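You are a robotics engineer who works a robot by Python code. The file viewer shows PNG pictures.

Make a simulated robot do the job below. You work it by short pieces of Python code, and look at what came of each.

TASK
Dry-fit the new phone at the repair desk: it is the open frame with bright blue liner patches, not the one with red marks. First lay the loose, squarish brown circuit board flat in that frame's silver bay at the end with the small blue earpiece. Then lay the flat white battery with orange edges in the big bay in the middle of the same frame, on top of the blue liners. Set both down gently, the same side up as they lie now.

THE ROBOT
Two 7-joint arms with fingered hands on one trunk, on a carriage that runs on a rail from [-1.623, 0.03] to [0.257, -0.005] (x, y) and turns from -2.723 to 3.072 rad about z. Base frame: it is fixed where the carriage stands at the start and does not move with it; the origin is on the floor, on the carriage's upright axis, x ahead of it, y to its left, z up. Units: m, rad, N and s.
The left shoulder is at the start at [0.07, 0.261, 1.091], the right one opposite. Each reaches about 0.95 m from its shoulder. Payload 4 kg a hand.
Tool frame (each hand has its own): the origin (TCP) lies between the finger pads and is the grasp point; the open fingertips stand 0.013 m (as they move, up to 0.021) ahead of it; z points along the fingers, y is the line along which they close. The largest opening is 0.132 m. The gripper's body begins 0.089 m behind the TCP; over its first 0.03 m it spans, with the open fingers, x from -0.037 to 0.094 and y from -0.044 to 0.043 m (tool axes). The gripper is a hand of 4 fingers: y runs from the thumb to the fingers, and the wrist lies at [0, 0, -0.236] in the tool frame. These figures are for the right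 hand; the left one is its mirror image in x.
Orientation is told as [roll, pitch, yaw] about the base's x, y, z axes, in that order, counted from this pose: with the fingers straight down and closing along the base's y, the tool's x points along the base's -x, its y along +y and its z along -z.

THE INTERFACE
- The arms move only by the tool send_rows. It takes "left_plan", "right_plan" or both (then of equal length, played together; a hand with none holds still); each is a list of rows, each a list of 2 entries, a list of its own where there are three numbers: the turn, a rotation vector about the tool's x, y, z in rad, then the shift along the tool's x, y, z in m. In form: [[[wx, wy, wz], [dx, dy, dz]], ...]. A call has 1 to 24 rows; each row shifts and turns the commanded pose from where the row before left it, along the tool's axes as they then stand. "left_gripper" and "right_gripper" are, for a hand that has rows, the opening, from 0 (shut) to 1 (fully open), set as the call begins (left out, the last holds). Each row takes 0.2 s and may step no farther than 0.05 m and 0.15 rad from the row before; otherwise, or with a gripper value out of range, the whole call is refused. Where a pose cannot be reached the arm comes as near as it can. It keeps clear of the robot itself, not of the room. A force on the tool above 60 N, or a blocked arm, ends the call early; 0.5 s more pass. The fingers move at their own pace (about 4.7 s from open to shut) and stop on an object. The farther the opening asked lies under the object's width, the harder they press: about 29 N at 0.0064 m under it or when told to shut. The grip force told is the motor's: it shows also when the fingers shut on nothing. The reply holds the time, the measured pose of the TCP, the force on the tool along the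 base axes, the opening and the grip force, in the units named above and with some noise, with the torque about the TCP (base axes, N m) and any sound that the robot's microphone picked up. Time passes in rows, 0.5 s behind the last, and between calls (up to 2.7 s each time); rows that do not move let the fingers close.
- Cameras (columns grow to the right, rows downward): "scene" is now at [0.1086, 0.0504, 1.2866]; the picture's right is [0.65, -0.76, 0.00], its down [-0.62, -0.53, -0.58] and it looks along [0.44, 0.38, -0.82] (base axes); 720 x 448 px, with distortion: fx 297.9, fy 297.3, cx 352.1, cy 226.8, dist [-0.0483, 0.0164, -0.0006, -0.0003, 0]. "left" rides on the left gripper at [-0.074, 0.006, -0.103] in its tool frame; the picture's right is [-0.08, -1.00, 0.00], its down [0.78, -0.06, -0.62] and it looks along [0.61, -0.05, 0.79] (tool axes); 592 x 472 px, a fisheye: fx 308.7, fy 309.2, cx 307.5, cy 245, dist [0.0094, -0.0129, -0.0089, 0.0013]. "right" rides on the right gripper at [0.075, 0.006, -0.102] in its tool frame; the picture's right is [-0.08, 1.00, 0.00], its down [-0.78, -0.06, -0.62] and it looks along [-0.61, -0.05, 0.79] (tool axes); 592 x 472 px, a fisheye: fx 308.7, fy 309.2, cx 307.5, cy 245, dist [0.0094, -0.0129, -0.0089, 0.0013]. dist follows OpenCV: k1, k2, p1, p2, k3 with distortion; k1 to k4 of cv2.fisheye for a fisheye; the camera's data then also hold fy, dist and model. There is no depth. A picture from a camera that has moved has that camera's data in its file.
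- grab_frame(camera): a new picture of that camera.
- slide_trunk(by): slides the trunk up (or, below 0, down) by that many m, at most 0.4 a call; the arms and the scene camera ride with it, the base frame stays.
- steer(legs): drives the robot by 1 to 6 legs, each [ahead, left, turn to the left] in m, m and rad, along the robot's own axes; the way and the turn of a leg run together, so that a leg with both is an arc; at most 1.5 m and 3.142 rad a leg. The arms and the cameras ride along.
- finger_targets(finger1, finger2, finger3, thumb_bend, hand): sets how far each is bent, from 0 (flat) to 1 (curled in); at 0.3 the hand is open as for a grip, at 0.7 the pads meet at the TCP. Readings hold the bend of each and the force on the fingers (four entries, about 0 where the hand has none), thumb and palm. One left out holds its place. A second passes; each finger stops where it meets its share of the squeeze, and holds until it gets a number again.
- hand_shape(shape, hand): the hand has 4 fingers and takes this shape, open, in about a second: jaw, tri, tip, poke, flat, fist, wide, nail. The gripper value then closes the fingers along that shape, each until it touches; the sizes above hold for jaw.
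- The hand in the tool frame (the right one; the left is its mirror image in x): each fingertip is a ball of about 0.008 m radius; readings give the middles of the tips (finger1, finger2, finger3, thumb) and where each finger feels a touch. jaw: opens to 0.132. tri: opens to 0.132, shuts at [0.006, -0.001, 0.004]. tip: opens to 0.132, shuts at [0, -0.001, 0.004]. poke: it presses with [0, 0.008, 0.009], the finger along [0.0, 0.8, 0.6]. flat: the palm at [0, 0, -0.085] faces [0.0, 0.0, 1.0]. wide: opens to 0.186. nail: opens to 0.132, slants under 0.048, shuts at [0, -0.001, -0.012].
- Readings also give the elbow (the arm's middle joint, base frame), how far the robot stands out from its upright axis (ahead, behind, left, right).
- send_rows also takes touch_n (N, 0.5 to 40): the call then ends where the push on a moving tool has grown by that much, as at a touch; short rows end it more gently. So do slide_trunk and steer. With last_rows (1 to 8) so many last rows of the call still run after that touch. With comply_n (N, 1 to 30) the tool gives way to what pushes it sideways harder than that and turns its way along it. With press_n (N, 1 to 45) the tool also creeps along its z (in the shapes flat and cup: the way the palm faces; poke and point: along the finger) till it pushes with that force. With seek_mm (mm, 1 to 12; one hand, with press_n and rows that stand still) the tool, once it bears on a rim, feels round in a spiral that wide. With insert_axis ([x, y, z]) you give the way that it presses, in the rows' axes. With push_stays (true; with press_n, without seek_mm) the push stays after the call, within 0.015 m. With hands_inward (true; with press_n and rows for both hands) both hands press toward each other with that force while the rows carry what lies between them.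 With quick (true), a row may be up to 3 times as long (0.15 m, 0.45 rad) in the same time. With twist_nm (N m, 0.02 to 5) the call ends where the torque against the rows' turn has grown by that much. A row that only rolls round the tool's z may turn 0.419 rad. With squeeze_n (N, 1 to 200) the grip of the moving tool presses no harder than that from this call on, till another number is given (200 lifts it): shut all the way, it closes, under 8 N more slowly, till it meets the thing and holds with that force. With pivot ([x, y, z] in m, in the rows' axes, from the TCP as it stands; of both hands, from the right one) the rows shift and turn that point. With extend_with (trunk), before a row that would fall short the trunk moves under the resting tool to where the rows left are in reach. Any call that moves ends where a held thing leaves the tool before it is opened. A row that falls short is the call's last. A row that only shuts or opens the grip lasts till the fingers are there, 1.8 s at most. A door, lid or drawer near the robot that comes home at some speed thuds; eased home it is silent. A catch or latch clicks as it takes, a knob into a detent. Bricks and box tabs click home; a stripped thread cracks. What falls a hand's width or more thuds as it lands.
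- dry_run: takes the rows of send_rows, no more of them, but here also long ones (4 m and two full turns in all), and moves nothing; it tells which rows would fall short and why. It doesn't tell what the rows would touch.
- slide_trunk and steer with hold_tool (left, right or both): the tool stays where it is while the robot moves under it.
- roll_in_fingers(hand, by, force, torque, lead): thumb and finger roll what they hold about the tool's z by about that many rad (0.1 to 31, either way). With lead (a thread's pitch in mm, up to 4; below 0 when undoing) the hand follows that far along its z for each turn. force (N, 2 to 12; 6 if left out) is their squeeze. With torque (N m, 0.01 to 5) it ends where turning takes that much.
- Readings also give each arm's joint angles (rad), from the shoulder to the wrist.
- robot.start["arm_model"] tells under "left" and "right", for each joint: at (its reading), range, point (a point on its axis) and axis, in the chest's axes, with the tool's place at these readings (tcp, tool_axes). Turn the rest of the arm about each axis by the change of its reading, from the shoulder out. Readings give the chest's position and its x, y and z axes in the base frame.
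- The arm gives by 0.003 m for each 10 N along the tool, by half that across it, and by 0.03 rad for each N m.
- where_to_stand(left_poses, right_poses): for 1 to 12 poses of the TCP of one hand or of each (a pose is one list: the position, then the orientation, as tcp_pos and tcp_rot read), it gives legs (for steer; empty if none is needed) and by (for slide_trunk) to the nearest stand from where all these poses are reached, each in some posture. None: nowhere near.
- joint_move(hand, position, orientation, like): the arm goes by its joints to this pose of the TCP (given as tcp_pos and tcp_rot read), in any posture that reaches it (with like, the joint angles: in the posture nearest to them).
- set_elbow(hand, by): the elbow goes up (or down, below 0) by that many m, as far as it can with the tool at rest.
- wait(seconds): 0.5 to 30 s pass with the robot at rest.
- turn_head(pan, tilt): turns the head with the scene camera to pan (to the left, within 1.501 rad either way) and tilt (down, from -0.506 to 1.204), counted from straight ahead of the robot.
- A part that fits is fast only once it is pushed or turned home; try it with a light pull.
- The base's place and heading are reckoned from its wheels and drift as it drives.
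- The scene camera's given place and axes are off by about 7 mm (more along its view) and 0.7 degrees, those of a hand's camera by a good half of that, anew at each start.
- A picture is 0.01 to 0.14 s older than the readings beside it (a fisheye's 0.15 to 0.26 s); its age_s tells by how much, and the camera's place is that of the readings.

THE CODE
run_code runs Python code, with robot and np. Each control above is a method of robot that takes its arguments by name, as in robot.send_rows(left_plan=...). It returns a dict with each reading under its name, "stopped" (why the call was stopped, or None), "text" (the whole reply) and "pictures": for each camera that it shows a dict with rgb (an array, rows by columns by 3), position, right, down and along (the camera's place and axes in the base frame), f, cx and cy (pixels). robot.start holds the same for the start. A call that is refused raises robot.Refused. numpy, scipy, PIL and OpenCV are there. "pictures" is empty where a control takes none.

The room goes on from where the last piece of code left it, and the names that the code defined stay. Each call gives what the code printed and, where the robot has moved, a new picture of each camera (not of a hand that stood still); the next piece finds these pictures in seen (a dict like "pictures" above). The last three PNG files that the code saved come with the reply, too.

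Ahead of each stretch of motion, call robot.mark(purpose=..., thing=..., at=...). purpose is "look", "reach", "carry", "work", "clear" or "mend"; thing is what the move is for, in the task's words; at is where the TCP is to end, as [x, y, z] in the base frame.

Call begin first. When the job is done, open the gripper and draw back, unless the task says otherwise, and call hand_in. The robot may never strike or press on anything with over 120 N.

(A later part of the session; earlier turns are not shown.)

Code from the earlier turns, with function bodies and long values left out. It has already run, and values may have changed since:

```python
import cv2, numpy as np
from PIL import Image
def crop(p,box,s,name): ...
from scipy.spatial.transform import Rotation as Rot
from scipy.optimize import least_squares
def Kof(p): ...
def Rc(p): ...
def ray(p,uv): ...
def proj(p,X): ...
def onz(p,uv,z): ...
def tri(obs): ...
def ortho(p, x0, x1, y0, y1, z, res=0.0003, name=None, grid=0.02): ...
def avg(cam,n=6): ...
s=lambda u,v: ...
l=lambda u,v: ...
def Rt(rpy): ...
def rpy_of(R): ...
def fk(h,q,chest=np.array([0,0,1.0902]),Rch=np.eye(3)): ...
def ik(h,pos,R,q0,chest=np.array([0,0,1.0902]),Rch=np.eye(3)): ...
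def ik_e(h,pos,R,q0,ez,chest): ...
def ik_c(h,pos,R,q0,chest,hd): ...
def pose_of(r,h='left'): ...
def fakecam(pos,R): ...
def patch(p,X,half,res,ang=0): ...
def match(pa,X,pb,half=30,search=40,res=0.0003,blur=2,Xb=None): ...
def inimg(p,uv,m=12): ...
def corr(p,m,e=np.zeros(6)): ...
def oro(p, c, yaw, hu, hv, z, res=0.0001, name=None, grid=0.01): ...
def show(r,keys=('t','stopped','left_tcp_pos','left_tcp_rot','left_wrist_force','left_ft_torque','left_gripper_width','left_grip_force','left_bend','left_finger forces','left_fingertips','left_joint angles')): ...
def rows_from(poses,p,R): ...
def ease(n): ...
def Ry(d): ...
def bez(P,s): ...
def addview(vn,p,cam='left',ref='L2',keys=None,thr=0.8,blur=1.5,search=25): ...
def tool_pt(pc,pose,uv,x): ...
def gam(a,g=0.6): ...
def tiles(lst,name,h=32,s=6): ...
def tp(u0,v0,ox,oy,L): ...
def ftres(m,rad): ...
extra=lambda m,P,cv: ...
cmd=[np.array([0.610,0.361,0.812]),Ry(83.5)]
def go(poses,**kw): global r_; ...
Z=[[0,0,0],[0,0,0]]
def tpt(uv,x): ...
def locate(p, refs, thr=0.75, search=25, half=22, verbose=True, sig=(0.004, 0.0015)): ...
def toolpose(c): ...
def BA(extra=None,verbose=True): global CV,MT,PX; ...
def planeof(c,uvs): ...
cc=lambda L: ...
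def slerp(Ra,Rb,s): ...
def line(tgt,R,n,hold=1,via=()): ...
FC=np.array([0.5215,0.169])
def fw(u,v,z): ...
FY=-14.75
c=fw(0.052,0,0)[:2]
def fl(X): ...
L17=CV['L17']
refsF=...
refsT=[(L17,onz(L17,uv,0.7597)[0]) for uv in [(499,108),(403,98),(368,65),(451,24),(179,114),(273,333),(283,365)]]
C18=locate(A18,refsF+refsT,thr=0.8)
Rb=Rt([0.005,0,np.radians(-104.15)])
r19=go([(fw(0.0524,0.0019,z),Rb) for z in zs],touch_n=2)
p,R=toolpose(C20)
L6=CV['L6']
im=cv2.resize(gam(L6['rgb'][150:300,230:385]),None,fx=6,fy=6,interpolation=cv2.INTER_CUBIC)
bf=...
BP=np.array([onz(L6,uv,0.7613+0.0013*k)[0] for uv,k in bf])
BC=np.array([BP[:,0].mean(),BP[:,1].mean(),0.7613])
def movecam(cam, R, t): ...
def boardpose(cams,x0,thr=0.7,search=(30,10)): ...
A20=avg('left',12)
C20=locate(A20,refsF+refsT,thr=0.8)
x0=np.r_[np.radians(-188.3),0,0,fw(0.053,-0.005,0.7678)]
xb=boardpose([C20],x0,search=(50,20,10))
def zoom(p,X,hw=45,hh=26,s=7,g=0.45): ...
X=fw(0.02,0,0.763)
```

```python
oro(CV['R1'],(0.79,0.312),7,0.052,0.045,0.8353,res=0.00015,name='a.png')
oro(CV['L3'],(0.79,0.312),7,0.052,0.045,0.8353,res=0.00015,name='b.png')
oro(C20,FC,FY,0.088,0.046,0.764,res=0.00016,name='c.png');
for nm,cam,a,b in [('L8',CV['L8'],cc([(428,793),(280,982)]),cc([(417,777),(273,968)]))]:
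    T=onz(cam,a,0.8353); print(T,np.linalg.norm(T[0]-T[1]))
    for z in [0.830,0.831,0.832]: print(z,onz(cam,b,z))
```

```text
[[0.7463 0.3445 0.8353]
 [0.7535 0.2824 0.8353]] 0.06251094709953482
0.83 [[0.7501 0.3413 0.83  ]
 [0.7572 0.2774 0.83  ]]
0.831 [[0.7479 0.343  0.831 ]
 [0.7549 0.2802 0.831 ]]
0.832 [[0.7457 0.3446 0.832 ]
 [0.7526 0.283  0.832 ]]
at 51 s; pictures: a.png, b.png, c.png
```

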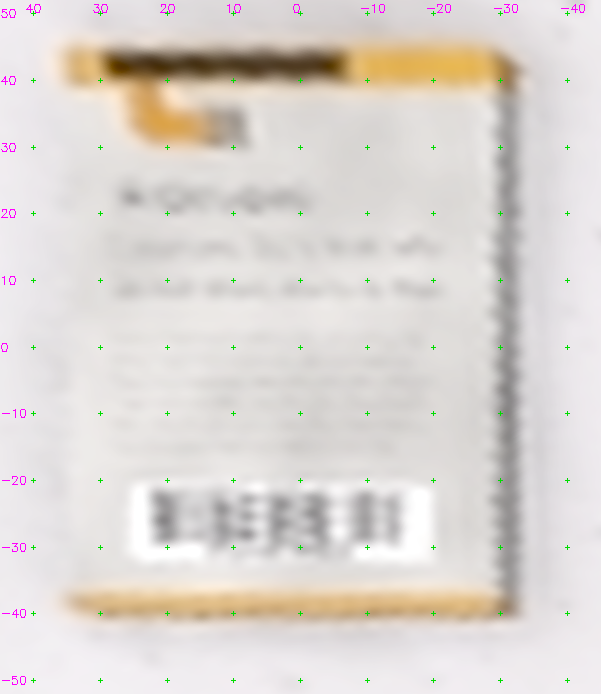

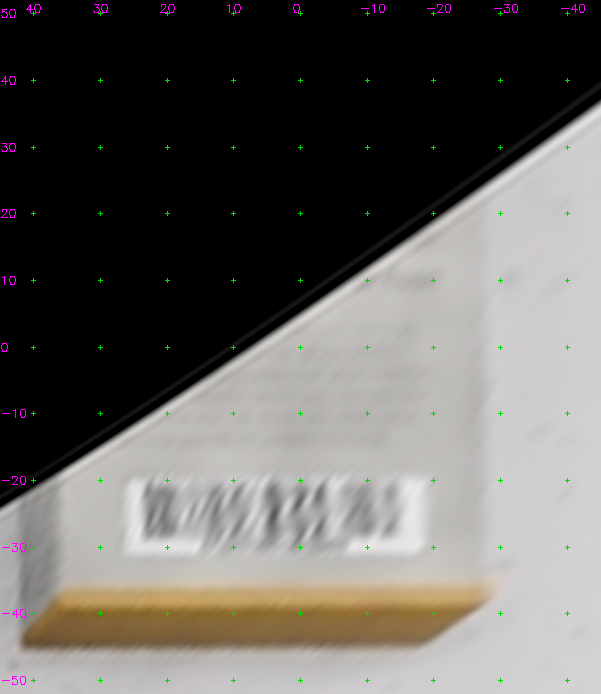

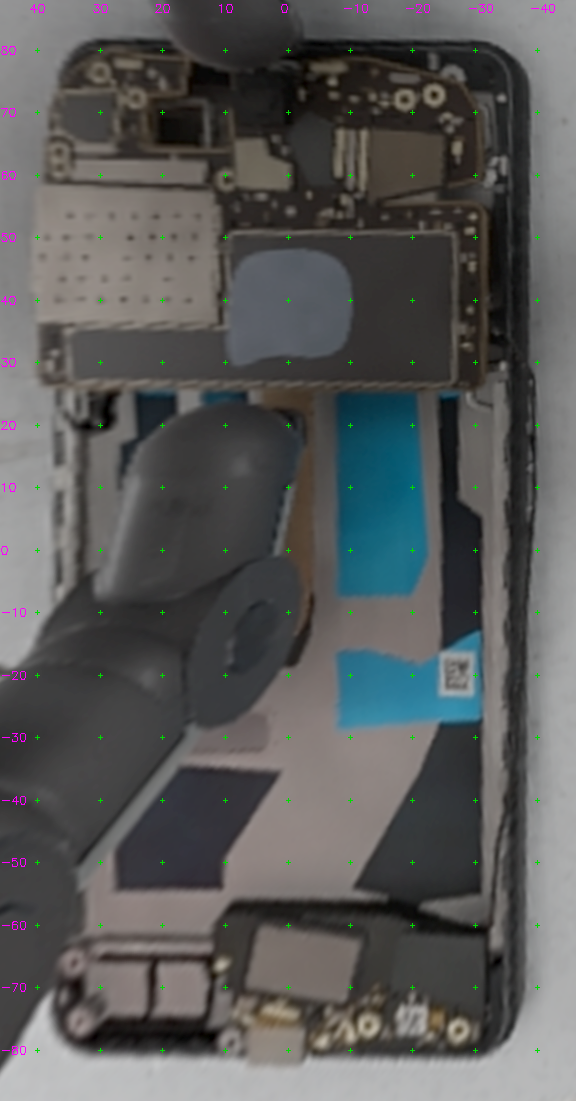

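```python
robot.mark(purpose="work",thing="circuit board",at=[float(a) for a in fw(0.0562,0.0015,0.7642)])
r21=go([(fw(u,0.0015,0.7642),Rb) for u in [0.0537,0.0548,0.0556,0.0562,0.0562,0.0562]],touch_n=3)
A21=avg('left',12)
C21=locate(A21,refsT,thr=0.8); p,R=toolpose(C21); print('tray',p,fl(p),np.degrees(rpy_of(R)))
C21=locate(A21,refsF+refsT,thr=0.8); p,R=toolpose(C21); print(p,fl(p),np.degrees(rpy_of(R)))
xb21=boardpose([C21],xb,search=(20,10))
oro(C21,c,FY,0.036,0.045,0.7655,name='a.png',grid=0.005)
crop(gam(A21['rgb'],0.6),(205,130,425,320),5,'c.png')
```

```text
t 52.3
stopped None
left_tcp_pos [0.5745, 0.1575, 0.764]
left_tcp_rot [0.004, 0.0, -1.82]
left_wrist_force [-0.6, 0.1, 0.6]
left_ft_torque [0.0, -0.04, 0.01]
left_gripper_width 0.0488
left_grip_force 0.1
left_bend [0.03, 0.59, 0.01, 0.42]
left_finger forces [0.0, 0.1, 0.0, 0.1, 0.1, 0.0]
left_fingertips [[-0.0231, 0.0992, -0.0092], [-0.0004, 0.0324, -0.0106], [0.0227, 0.1028, -0.0119], [0.0001, -0.0344, -0.0129]]
left_joint angles [1.527, 0.696, -1.777, 1.932, -1.691, 1.361, -2.14]
>> left_mean force: [0.19, 0.07, 0.02]
>> left joints allow a turn about the tool's z of: [0.873, -5.236]
locate 7 [-0.0012  0.0008 -0.0072 -0.0015  0.0015 -0.0008] [0.3 0.3 0.2 0.4 0.2 0.1 0. ]
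tray [0.5735 0.1569 0.7637] [0.0533 0.0015] [   0.2567   -0.1203 -104.831 ]
locate 15 [-0.0016 -0.0006 -0.0074 -0.0017  0.0015 -0.0008] [0.3 0.3 0.1 0.4 0.3 0.1 0.4 0.2 0.2 0.2 0.1 0.5 0.3 0.2 0.1]
[0.5734 0.1569 0.7637] [0.0533 0.0015] [   0.338    -0.1195 -104.844 ]
16 res 0.11 ang [-187.6857    1.4296   -1.4446] [0.0817 0.2306 0.1691] t [0.5703 0.1494 0.767 ] [0.     0.0001 0.0002]
0 [ 72.2 -24.9] 0.7672
5 [76.3 32.9] 0.7654
11 [ 28.6 -31.9] 0.7682
12 [28.2 35. ] 0.7661
at 52 s; pictures: scene, left, a.png, c.png
```

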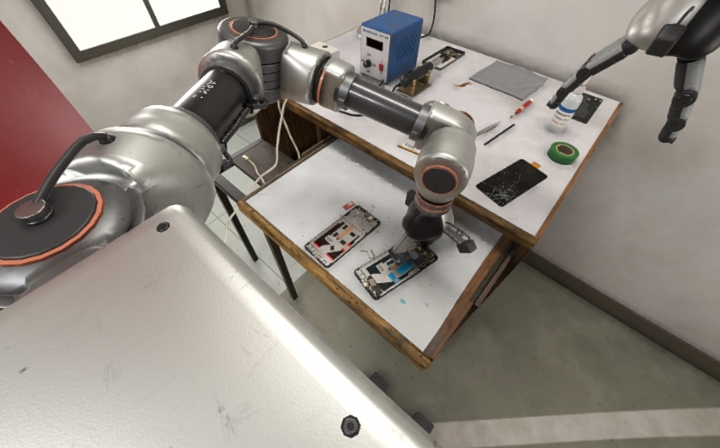

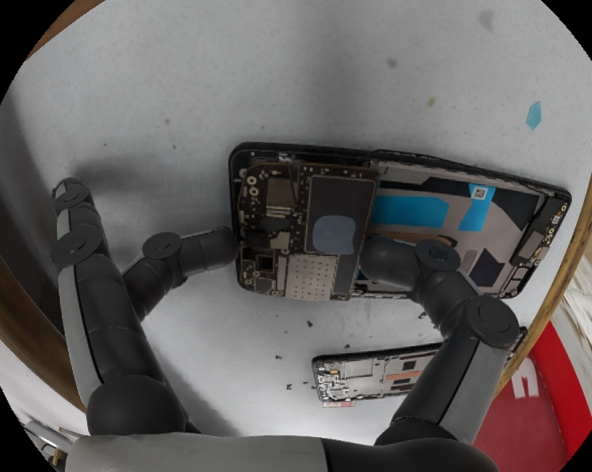

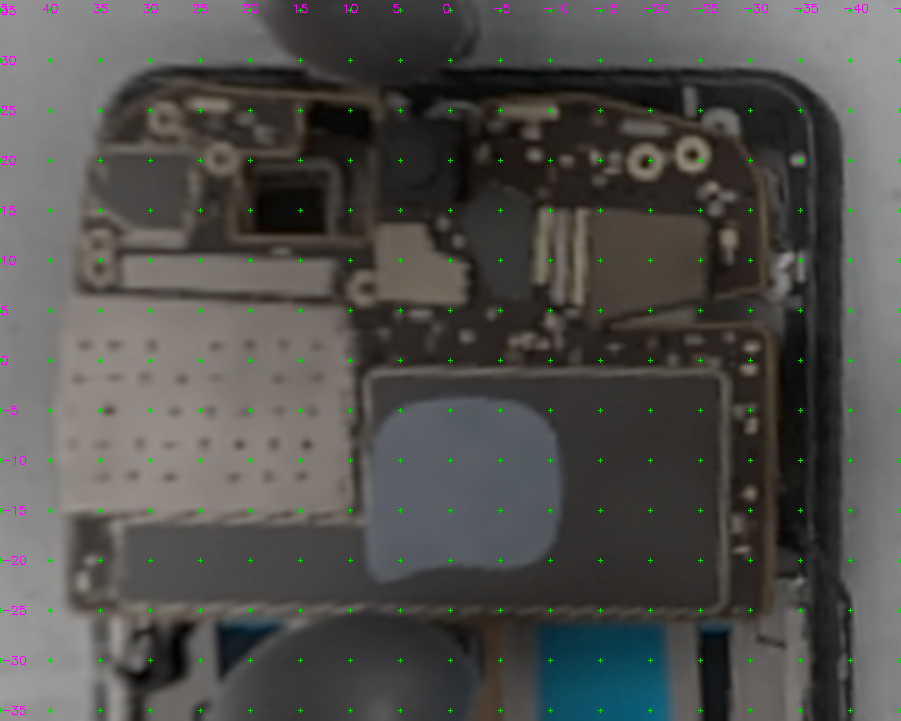

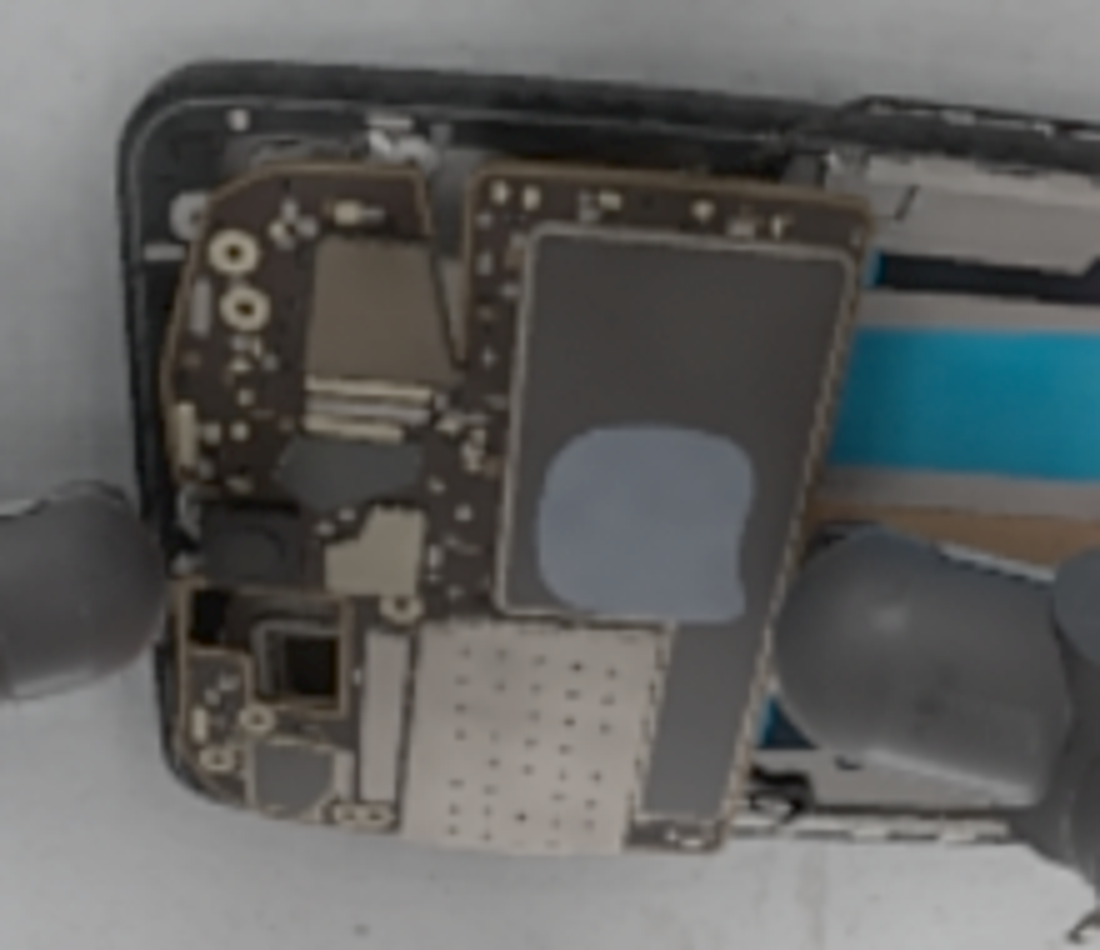

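```python
robot.mark(purpose="work",thing="circuit board",at=[float(a) for a in fw(0.0584,0.0012,0.7642)])
r22=go([(fw(u,0.0012,0.7642),Rb) for u in [0.0571,0.0578,0.0584,0.0584,0.0584]],touch_n=3)
A22=avg('left',12)
C22=locate(A22,refsT,thr=0.8); p,R=toolpose(C22); print('tray',p,fl(p),np.degrees(rpy_of(R)))
C22f=locate(A22,refsF,thr=0.8); p,R=toolpose(C22f); print('frame',p,fl(p),np.degrees(rpy_of(R)))
C22=locate(A22,refsF+refsT,thr=0.8); p,R=toolpose(C22); print(p,fl(p),np.degrees(rpy_of(R)))
xb22=boardpose([C22],xb,search=(20,10))
oro(C22,c,FY,0.036,0.045,0.7655,name='a.png',grid=0.005)
crop(gam(A22['rgb'],0.6),(205,130,425,320),5,'c.png')
```

```text
t 53.5
stopped None
left_tcp_pos [0.5777, 0.1557, 0.764]
left_tcp_rot [0.004, 0.0, -1.82]
left_wrist_force [-0.3, 0.3, 0.5]
left_ft_torque [0.02, 0.01, -0.01]
left_gripper_width 0.0488
left_grip_force 0.0
left_bend [0.03, 0.59, 0.01, 0.42]
left_finger forces [0.0, 0.1, 0.1, 0.0, 0.2, 0.1]
left_fingertips [[-0.0231, 0.0992, -0.0092], [-0.0004, 0.0324, -0.0106], [0.0227, 0.1028, -0.0119], [0.0001, -0.0344, -0.0129]]
left_joint angles [1.525, 0.693, -1.775, 1.925, -1.691, 1.361, -2.143]
>> left_mean force: [0.26, 0.39, 0.24]
>> left joints allow a turn about the tool's z of: [0.873, -5.236]
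locate 7 [-0.0005  0.0015 -0.0096 -0.0009  0.0017  0.0001] [0.1 0.2 0.1 0.  0.1 0.1 0. ]
tray [0.5761 0.1554 0.7641] [0.0562 0.0007] [   0.3026   -0.0956 -104.8523]
locate 8 [ 0.0011 -0.0006 -0.0083 -0.001   0.0017  0.0001] [0.3 0.  0.2 0.3 0.2 0.  0.1 0.2]
frame [0.576  0.1556 0.7643] [0.0562 0.0009] [   0.3942    0.0213 -104.7754]
locate 15 [-0.0005  0.0011 -0.0097 -0.0009  0.0017  0.0001] [0.3 0.2 0.3 0.4 0.2 0.1 0.1 0.2 0.1 0.2 0.1 0.1 0.2 0.2 0.1]
[0.5761 0.1554 0.7641] [0.0562 0.0007] [   0.3215   -0.092  -104.8564]
17 res 0.12 ang [-186.3126    1.3231   -1.6545] [0.0804 0.2054 0.1684] t [0.5728 0.1488 0.767 ] [0.     0.0001 0.0002]
0 [ 75.2 -24.4] 0.7673
5 [77.9 33.5] 0.7653
11 [ 31.8 -32.5] 0.7682
12 [29.8 34.4] 0.766
at 54 s; pictures: scene, a.png, c.png
```

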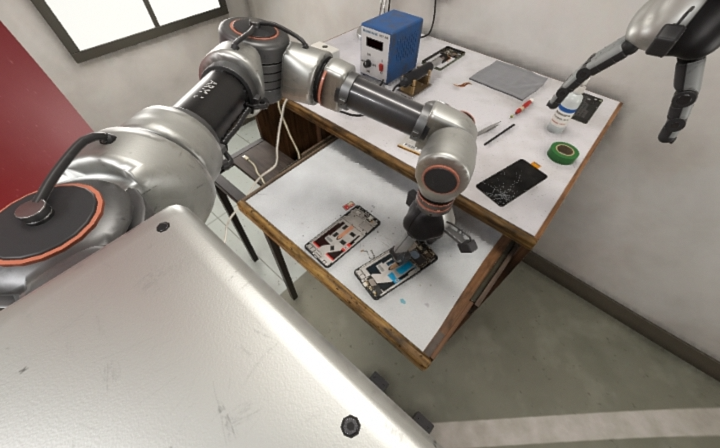

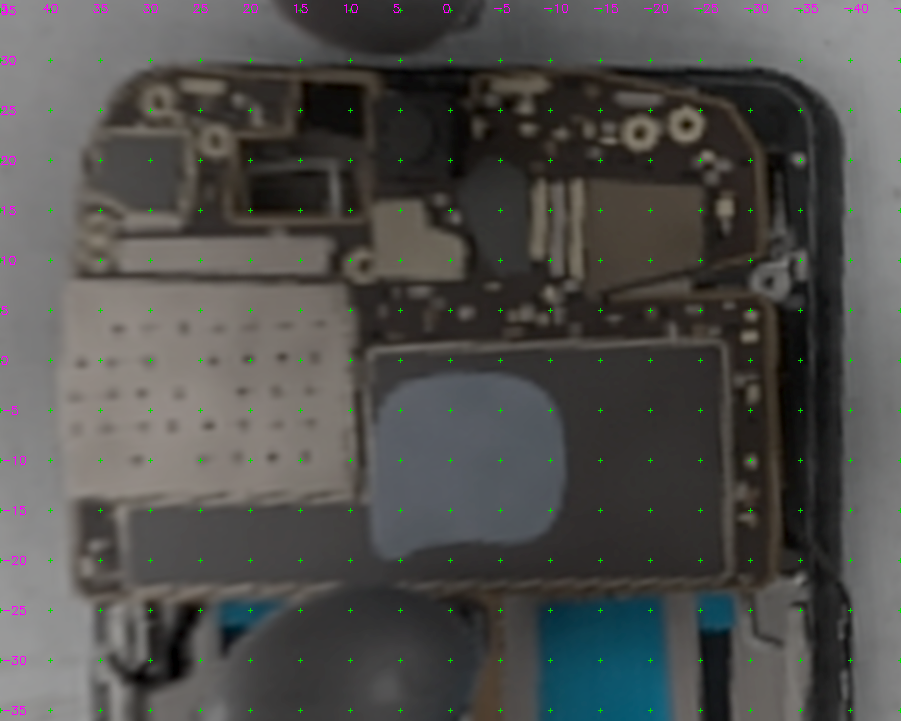

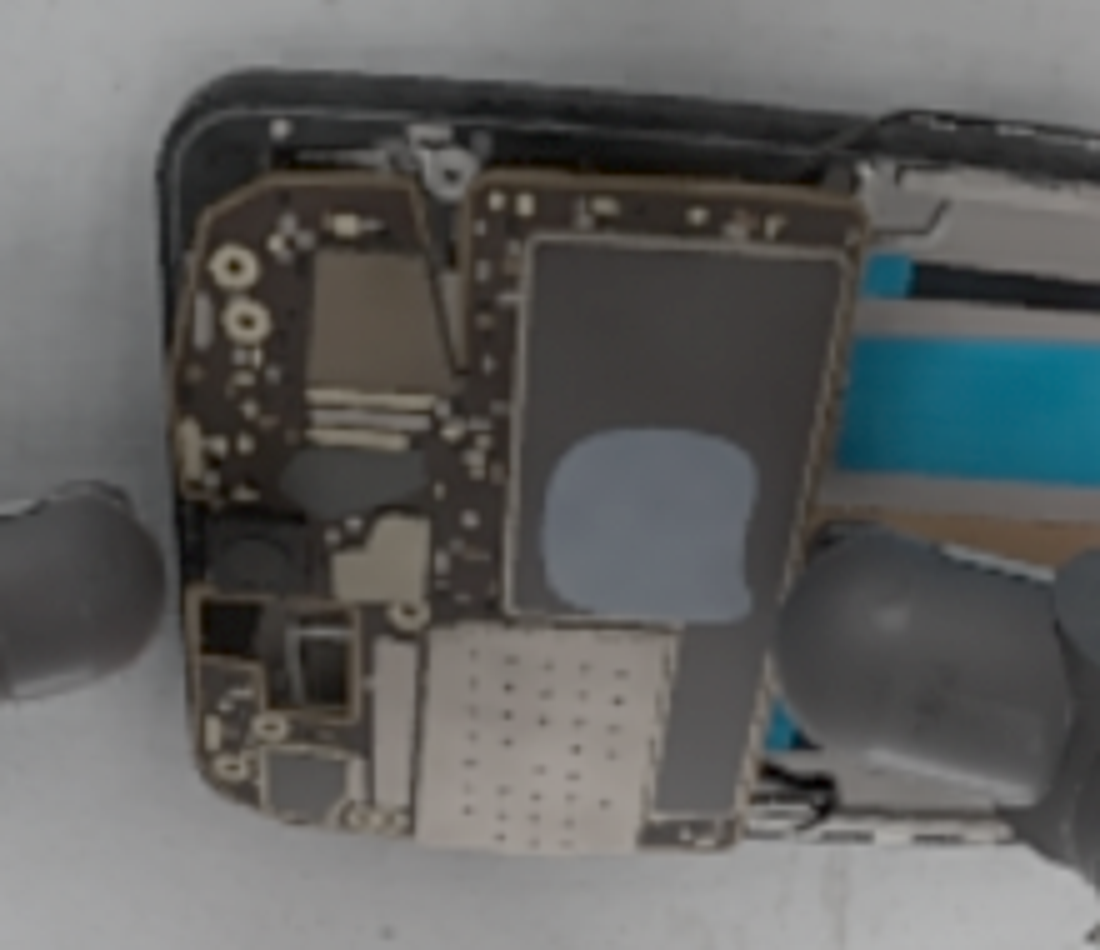

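```python
X=fw(0.035,-0.032,0.765)
def zuv(p,x,y,hw,hh,s):
    u,v=proj(p,X)[0]; return (p,(u-hw+x/s,v-hh+y/s))
W,e=tri([zuv(L17,228,240,45,26,7),zuv(CV['L3'],380,146,22.5,13,14),zuv(CV['L8'],390,140,22.5,13,14),zuv(CV['R0'],352,241,22.5,13,14)]); print('connector',fl(W),W[2],e)
W,e=tri([zuv(L17,450,77,45,26,7),zuv(C18,470,63,45,26,7),zuv(CV['L3'],265,222,22.5,13,14),zuv(CV['L8'],265,212,22.5,13,14)]); print('cable bend',fl(W),W[2],e)
W,e=tri([zuv(CV['L3'],362,101,22.5,13,14),zuv(CV['L8'],358,101,22.5,13,14),zuv(CV['R0'],408,240,22.5,13,14),(CV['L2'],proj(CV['L2'],fw(0.0374,-0.022,0.7625))[0])]); print('floor dot',fl(W),W[2],e)
```

```text
connector [ 0.0397 -0.0271] 0.7630992079161839 [array([ 0.1, -0.5]), array([ 0.1, -0.3]), array([-0.5,  0.4]), array([0.1, 0.5])]
cable bend [ 0.0297 -0.0398] 0.765677949570347 [array([-4.3, -0.4]), array([-5.3, -0.4]), array([-1.7, -0. ]), array([-1.7,  0.2])]
floor dot [ 0.0374 -0.0223] 0.7619366954102101 [array([-0.3, -0.1]), array([-0.1,  0.2]), array([0. , 0.2]), array([ 0.1, -0.3])]
at 54 s; pictures: none, as the robot has not moved
```

```python
robot.mark(purpose="clear",thing="circuit board",at=[0.595,0.18,0.87])
pre=[(fw(0.0565,0.0012,0.7645),Rb),(fw(0.056,0.0012,0.769),Rb),(fw(0.055,0.0012,0.779),Rb)]
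w=np.r_[0.07,[0.148]*6,0.08]; ss=np.cumsum(w)/w.sum()
poses=pre+[(bez([pre[-1][0],[0.568,0.158,0.855],[0.595,0.18,0.87]],s),Rt([0.005*(1-s),0,np.radians(-104.15)+s*w.sum()])) for s in ss]
r_=go(poses)
robot.mark(purpose="reach",thing="battery",at=[0.793,0.315,0.885])
r23=robot.hand_shape(shape='jaw',hand='left'); show(r23)
A23=avg('left',10)
C23=locate(A23,refsF+refsT,thr=0.8); p,R=toolpose(C23); print(p,np.degrees(rpy_of(R)))
xb23=boardpose([C22,C23],xb22,search=(20,10))
oro(C23,FC,FY,0.088,0.046,0.7655,res=0.00016,name='a.png');
```

```text
t 56.1
stopped None
left_tcp_pos [0.5947, 0.1806, 0.8692]
left_tcp_rot [0.0, -0.003, -0.776]
left_wrist_force [0.1, 0.6, 0.0]
left_ft_torque [-0.02, -0.04, -0.01]
left_gripper_width 0.0488
left_grip_force 0.1
left_bend [0.03, 0.59, 0.01, 0.42]
left_finger forces [0.1, 0.1, 0.0, 0.0, 0.0, 0.0]
left_fingertips [[-0.0231, 0.0992, -0.0092], [-0.0004, 0.0324, -0.0106], [0.0227, 0.1028, -0.0119], [0.0001, -0.0344, -0.0129]]
left_joint angles [1.686, 0.77, -1.676, 1.922, -1.503, 1.515, -1.203]
>> left joints allow a turn about the tool's z of: [1.745, -4.189]
t 57.0
stopped None
left_tcp_pos [0.5946, 0.1805, 0.8691]
left_tcp_rot [0.0, -0.004, -0.78]
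left_wrist_force [0.1, 0.1, 0.1]
left_ft_torque [0.0, -0.02, -0.01]
left_gripper_width 0.1304
left_grip_force 0.0
left_bend [0.29, 0.32, 0.29, 0.32]
left_finger forces [0.0, 0.0, 0.1, 0.1, 0.1, 0.0]
left_fingertips [[-0.0235, 0.0754, 0.0048], [-0.0001, 0.0715, 0.0059], [0.0229, 0.0757, 0.0049], [0.0001, -0.0721, 0.0049]]
left_joint angles [1.686, 0.77, -1.676, 1.922, -1.504, 1.515, -1.204]
locate 14 [ 0.0024 -0.0001 -0.009  -0.0004 -0.     -0.0006] [0.6 0.6 0.7 0.7 0.7 0.6 0.4 0.2 0.3 0.2 0.3 0.2 0.  0.3]
[0.5933 0.1796 0.8709] [  0.143   -0.2053 -45.2786]
32 res 0.13 ang [-186.3471    1.1562   -1.6843] [0.0698 0.1942 0.1298] t [0.5728 0.1487 0.7671] [0.     0.0001 0.0001]
0 [ 75.2 -24.5] 0.7674
5 [77.9 33.4] 0.7654
11 [ 31.8 -32.5] 0.7682
12 [29.8 34.3] 0.766
at 57 s; pictures: scene, left, a.png
```

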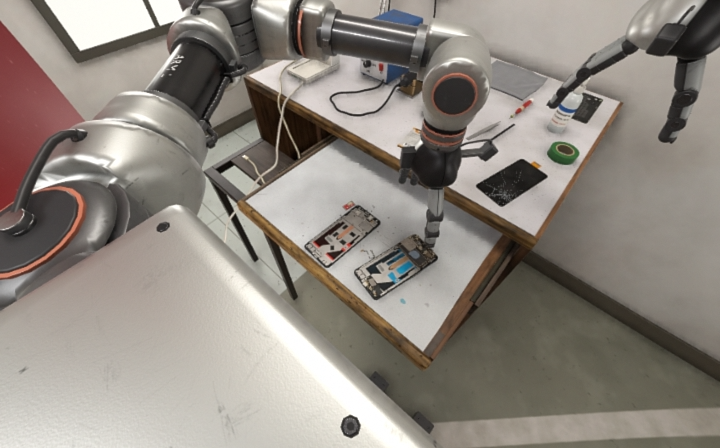

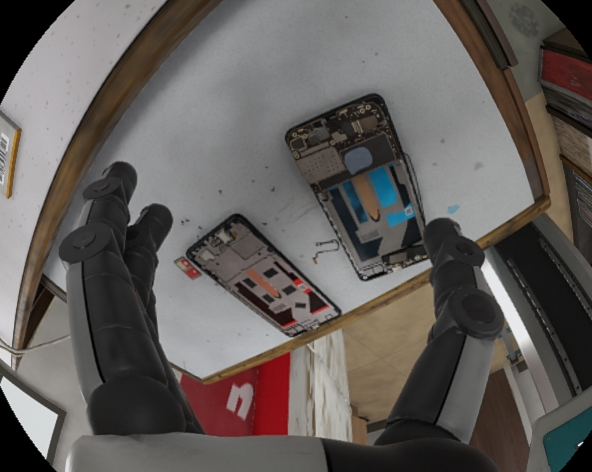

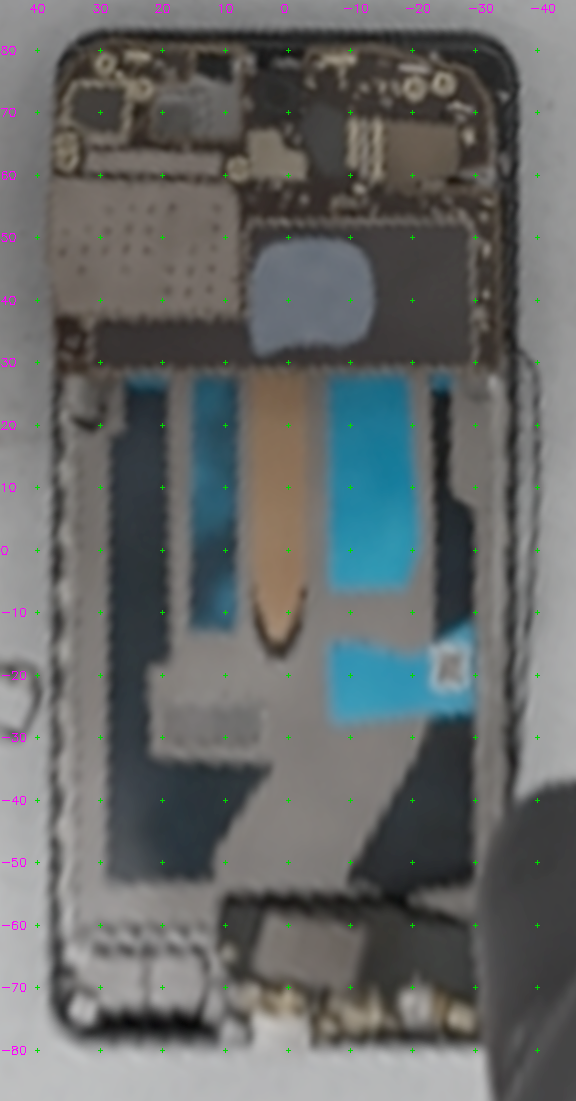

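```python
Rq=Ry(7.4)
poses=line([0.793,0.316,0.878],Rq,11,hold=2,via=[[0.70,0.26,0.91]])
d=robot.dry_run(left_plan=rows_from(poses,*cmd)); print(d['text'])
if d['text'].startswith('every row'):
    r24=go(poses,left_gripper=0.074/0.132)
    A24=avg('left',10); C24=corr(A24,MT['left']); p,R=toolpose(C24); print(p,np.degrees(rpy_of(R)))
    oro(C24,p[:2],np.degrees(rpy_of(R)[2]),0.055,0.05,0.8353,res=0.000125,name='a.png')
    crop(gam(A24['rgb'],0.7),(110,80,520,380),3,'b.png')
```

```text
every row is in reach
left fingertips at the last pose, as now bent (base frame): [[0.805, 0.394, 0.873], [0.783, 0.387, 0.872], [0.759, 0.388, 0.873], [0.801, 0.245, 0.873]]
t 59.8
stopped None
left_tcp_pos [0.7907, 0.3148, 0.8766]
left_tcp_rot [-0.002, -0.003, 0.126]
left_wrist_force [0.3, -0.8, -0.2]
left_ft_torque [0.02, -0.03, -0.01]
left_gripper_width 0.0744
left_grip_force 0.0
left_bend [0.48, 0.48, 0.48, 0.48]
left_finger forces [0.1, 0.0, 0.1, 0.0, 0.0, 0.1]
left_fingertips [[-0.0221, 0.0452, 0.0059], [0.0, 0.0442, 0.0048], [0.023, 0.045, 0.0045], [-0.0004, -0.0471, 0.0043]]
left_joint angles [1.669, 0.712, -1.691, 1.127, -1.482, 1.55, -1.033]
>> left_mean force: [0.32, 0.43, -0.28]
>> left joints allow a turn about the tool's z of: [1.92, -4.014]
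[0.7897 0.3156 0.878 ] [ 0.1554 -0.1336  7.1838]
at 60 s; pictures: scene, left, a.png, b.png
```

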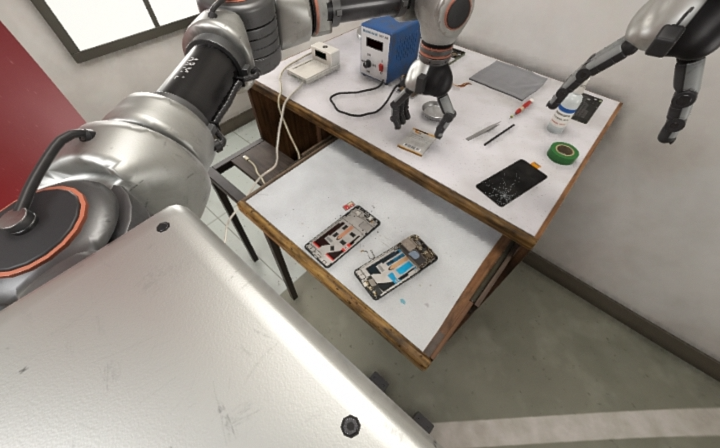

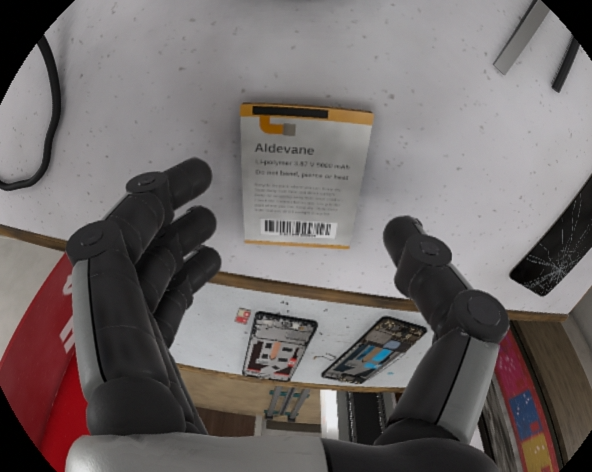

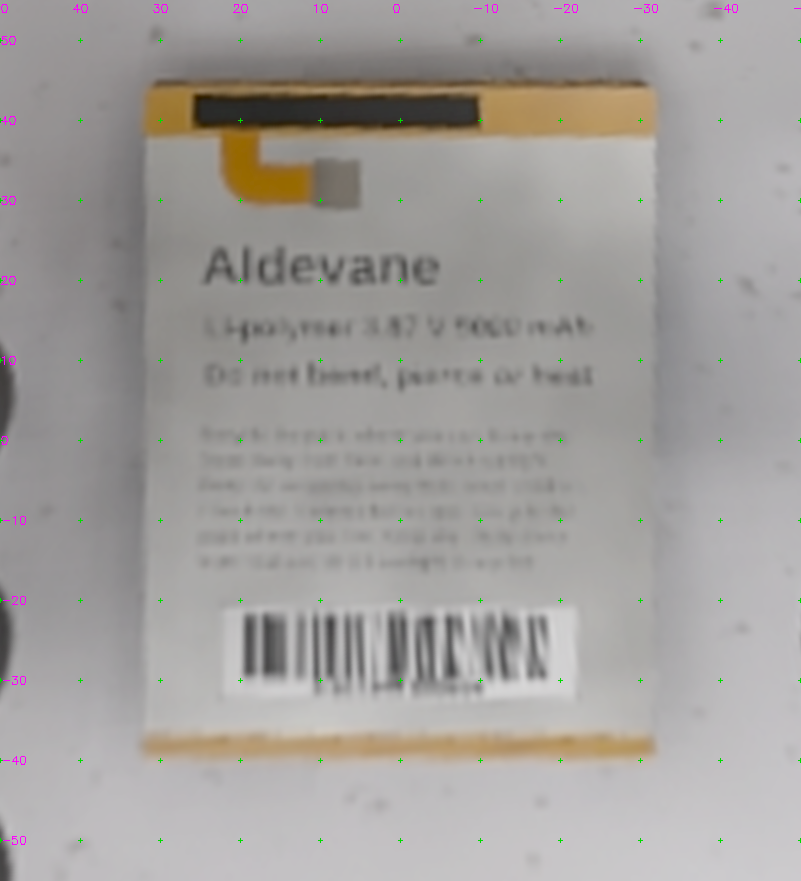

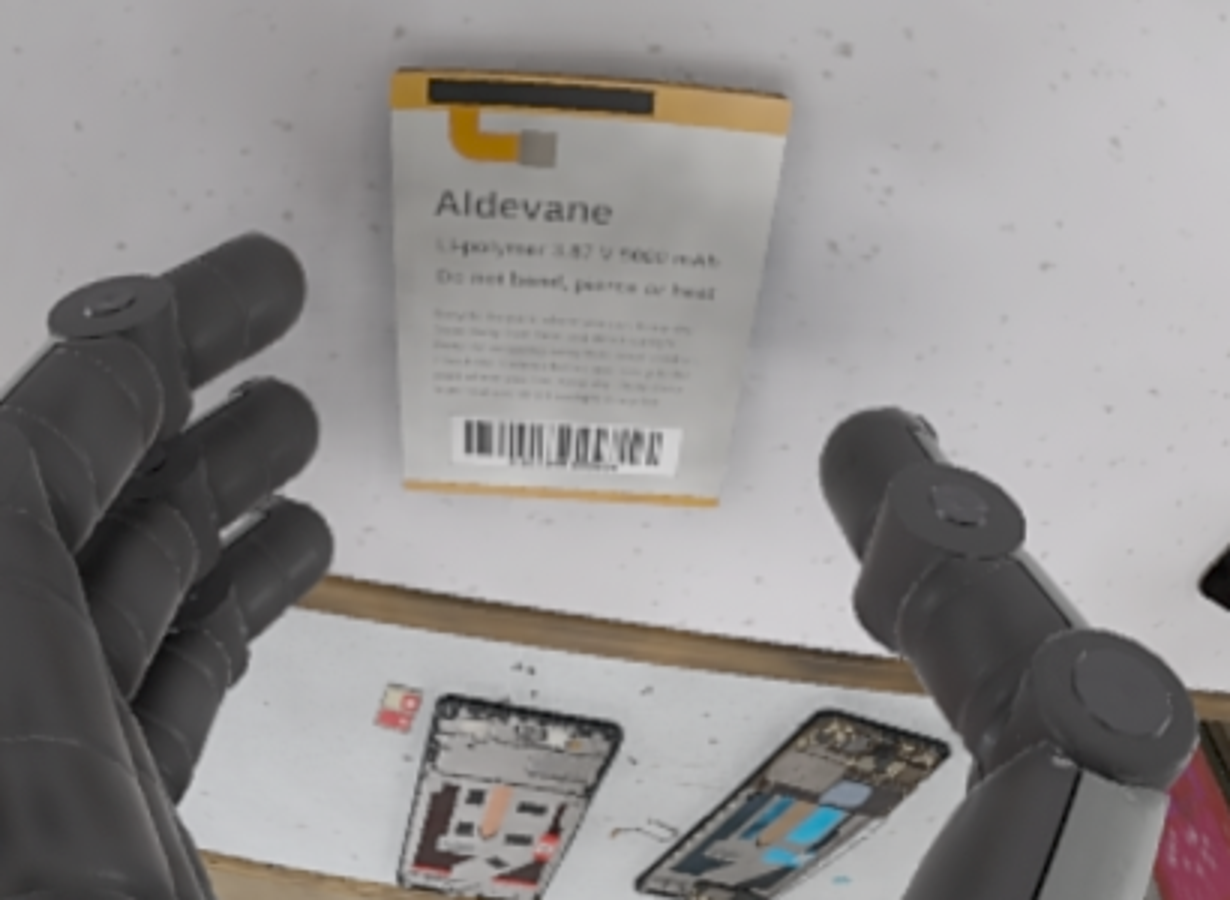

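```python
print(tpt([(429,247)],-0.009),tpt([(147,183)],-0.032))
tgt=[0.7945,0.3168,0.8465]
robot.mark(purpose="reach",thing="battery",at=[0.793,0.3165,0.845])
r_=go(line(tgt,Rq,5,hold=0),touch_n=3)
r25=robot.send_rows(left_plan=[Z]*6,press_n=5); show(r25)
A25=avg('left',6); C25=corr(A25,MT['left']); p,R=toolpose(C25); print(p,np.degrees(rpy_of(R)))
oro(C25,p[:2],np.degrees(rpy_of(R)[2]),0.055,0.055,0.8353,res=0.000125,name='a.png');
```

```text
[[-0.009  -0.0503 -0.0142]] [[-0.032   0.0531 -0.0174]]
t 61.5
stopped None
left_tcp_pos [0.7934, 0.3169, 0.8463]
left_tcp_rot [0.0, -0.003, 0.126]
left_wrist_force [0.0, -0.5, 0.0]
left_ft_torque [0.03, 0.05, 0.01]
left_gripper_width 0.0744
left_grip_force 0.1
left_bend [0.48, 0.48, 0.48, 0.48]
left_finger forces [0.0, 0.0, 0.0, 0.0, 0.0, 0.1]
left_fingertips [[-0.0221, 0.0452, 0.0059], [0.0, 0.0442, 0.0048], [0.023, 0.045, 0.0045], [-0.0004, -0.0471, 0.0043]]
left_joint angles [1.62, 0.707, -1.696, 1.115, -1.499, 1.501, -1.042]
>> left joints allow a turn about the tool's z of: [1.92, -4.014]
t 62.9
stopped None
left_tcp_pos [0.7938, 0.3165, 0.8431]
left_tcp_rot [0.007, -0.005, 0.123]
left_wrist_force [1.5, -1.6, 6.4]
left_ft_torque [0.22, 0.02, -0.04]
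left_gripper_width 0.0744
left_grip_force 0.1
left_bend [0.48, 0.48, 0.48, 0.48]
left_finger forces [1.6, 0.3, 3.2, 0.1, 0.6, 0.1]
left_fingertips [[-0.0221, 0.0452, 0.0059], [0.0, 0.0442, 0.0048], [0.023, 0.045, 0.0045], [-0.0004, -0.0471, 0.0043]]
left_joint angles [1.616, 0.705, -1.698, 1.115, -1.504, 1.497, -1.04]
>> left_mean force: [0.42, -0.36, 3.2]
>> left_touch: [[-0.0207, 0.0456, 0.0143], [0.0034, 0.046, 0.0136], [0.0241, 0.0474, 0.0143], [0.0038, -0.0527, 0.0128]]
>> left joints allow a turn about the tool's z of: [1.92, -4.014]
[0.7942 0.3162 0.845 ] [ 0.3067 -0.3459  7.0371]
at 63 s; pictures: scene, left, a.png
```

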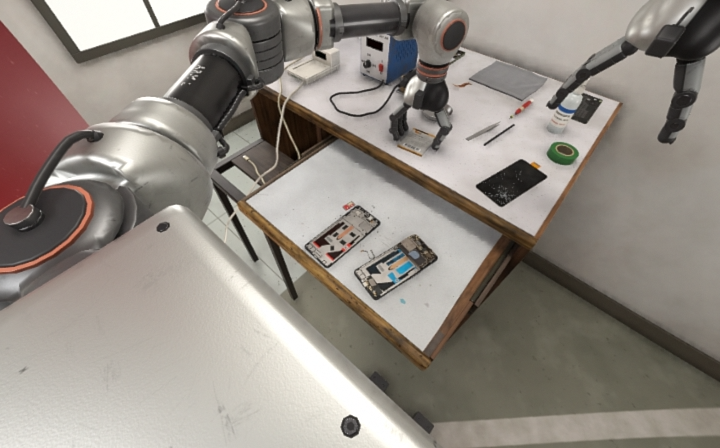

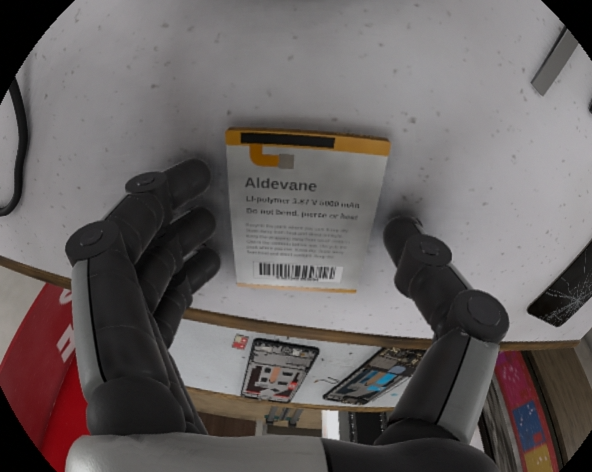

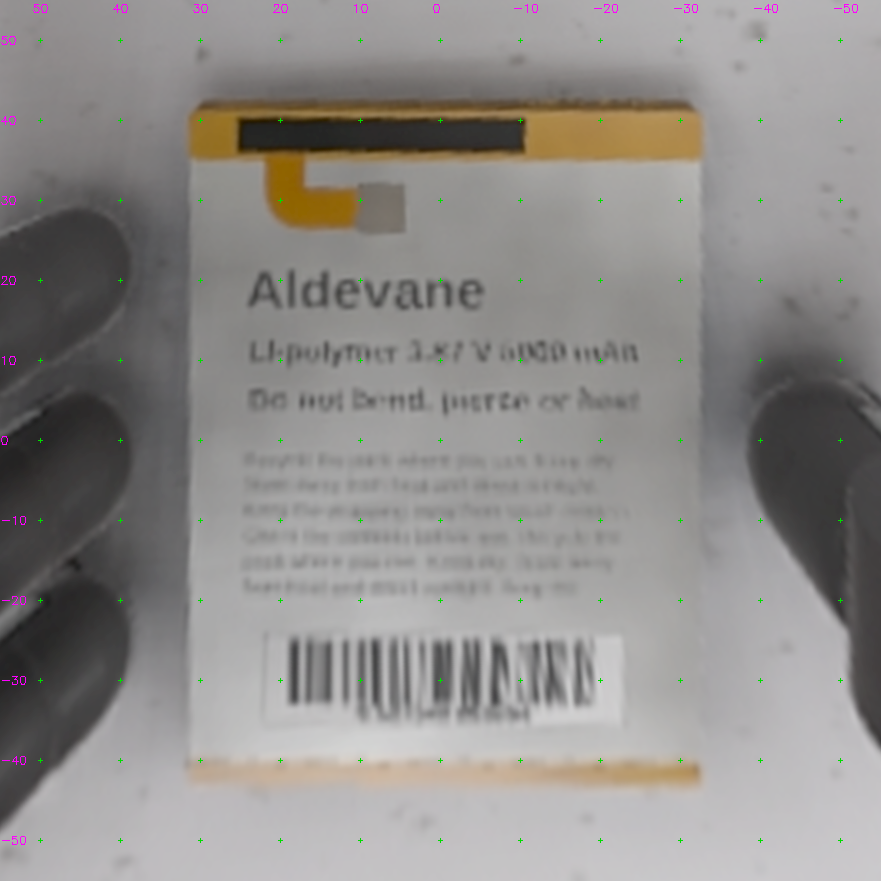

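```python
r26=robot.send_rows(left_plan=[Z]*7,press_n=5,squeeze_n=9,left_gripper=0.052/0.132); show(r26)
A26=avg('left',6)
crop(gam(A26['rgb'],0.7),(110,100,520,340),3,'b.png')
```

```text
t 65.0
stopped None
left_tcp_pos [0.7927, 0.3169, 0.8438]
left_tcp_rot [0.001, -0.004, 0.126]
left_wrist_force [0.1, 2.0, 4.6]
left_ft_torque [0.01, 0.01, -0.02]
left_gripper_width 0.0554
left_grip_force 4.9
left_bend [0.53, 0.53, 0.53, 0.54]
left_finger forces [1.8, 1.9, 1.8, 0.0, 4.1, 0.0]
left_fingertips [[-0.0225, 0.0361, 0.0051], [-0.0001, 0.0361, 0.0052], [0.0228, 0.036, 0.0046], [-0.0003, -0.0379, 0.0028]]
left_joint angles [1.614, 0.707, -1.696, 1.114, -1.501, 1.497, -1.042]
>> left_mean force: [-0.39, 2.0, 5.54]
>> left_touch: [[-0.022, 0.0322, 0.0096], [0.0009, 0.0319, 0.01], [0.024, 0.0315, 0.0102], [0.0003, -0.0319, 0.0112]]
>> left joints allow a turn about the tool's z of: [1.92, -4.014]
at 65 s; pictures: scene, left, b.png
```

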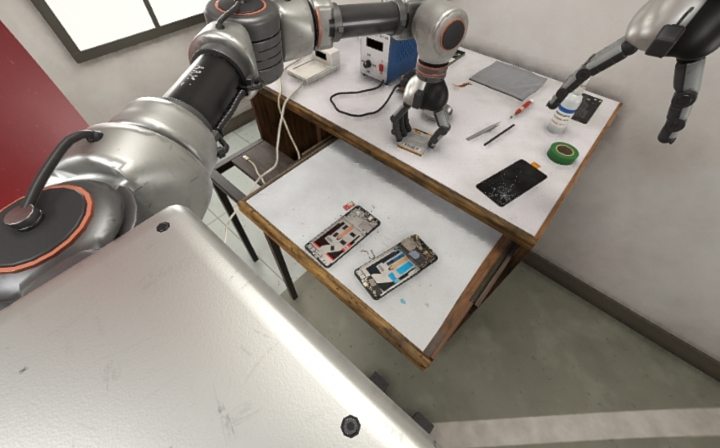

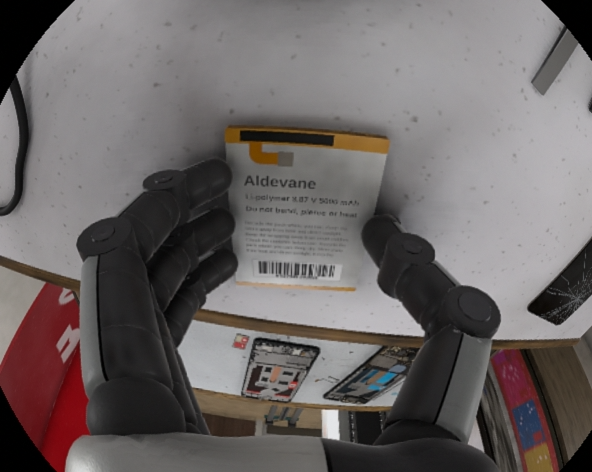

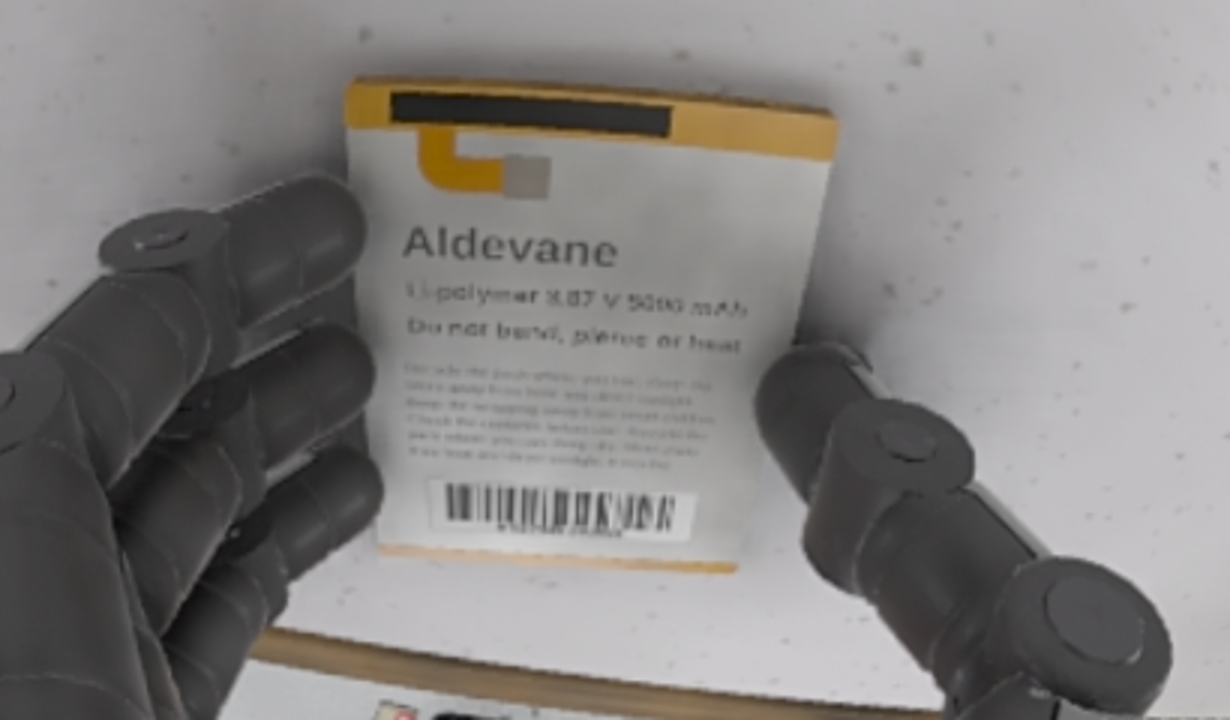

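```python
print(tpt([(234.3,223),(361.7,235)],0.0))
robot.mark(purpose="carry",thing="battery",at=[0.793,0.3168,0.85])
cmd[0]=np.array([0.7945,0.3168,0.8425])
r27=go([(cmd[0]+[0,0,d],Rq) for d in [0.001,0.002,0.0035,0.0055,0.0075,0.0075,0.0075]])
A27=avg('left',6)
crop(gam(A27['rgb'],0.7),(110,100,520,340),3,'b.png')
```

```text
[[ 0.      0.0289  0.0069]
 [-0.     -0.027   0.0032]]
t 66.4
stopped stopped in row 7 (left hand): the held thing left the tool; the commanded pose is now the measured one
left_tcp_pos [0.7945, 0.3165, 0.8494]
left_tcp_rot [0.0, -0.002, 0.126]
left_wrist_force [0.2, 0.4, -1.1]
left_ft_torque [-0.01, -0.03, -0.02]
left_gripper_width 0.0519
left_grip_force 0.1
left_bend [0.55, 0.54, 0.54, 0.54]
left_finger forces [0.0, 0.1, 0.0, 0.0, 0.0, 0.0]
left_fingertips [[-0.0229, 0.0322, 0.0047], [0.0006, 0.0341, 0.0053], [0.0229, 0.0347, 0.0055], [0.0001, -0.0352, 0.0026]]
left_joint angles [1.623, 0.707, -1.693, 1.117, -1.499, 1.506, -1.04]
>> left_mean force: [-0.4, -0.03, 0.1]
>> left joints allow a turn about the tool's z of: [1.92, -4.014]
>> stopped in row 7 (left hand): the held thing left the tool; the commanded pose is now the measured one
at 66 s; pictures: scene, left, b.png
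```

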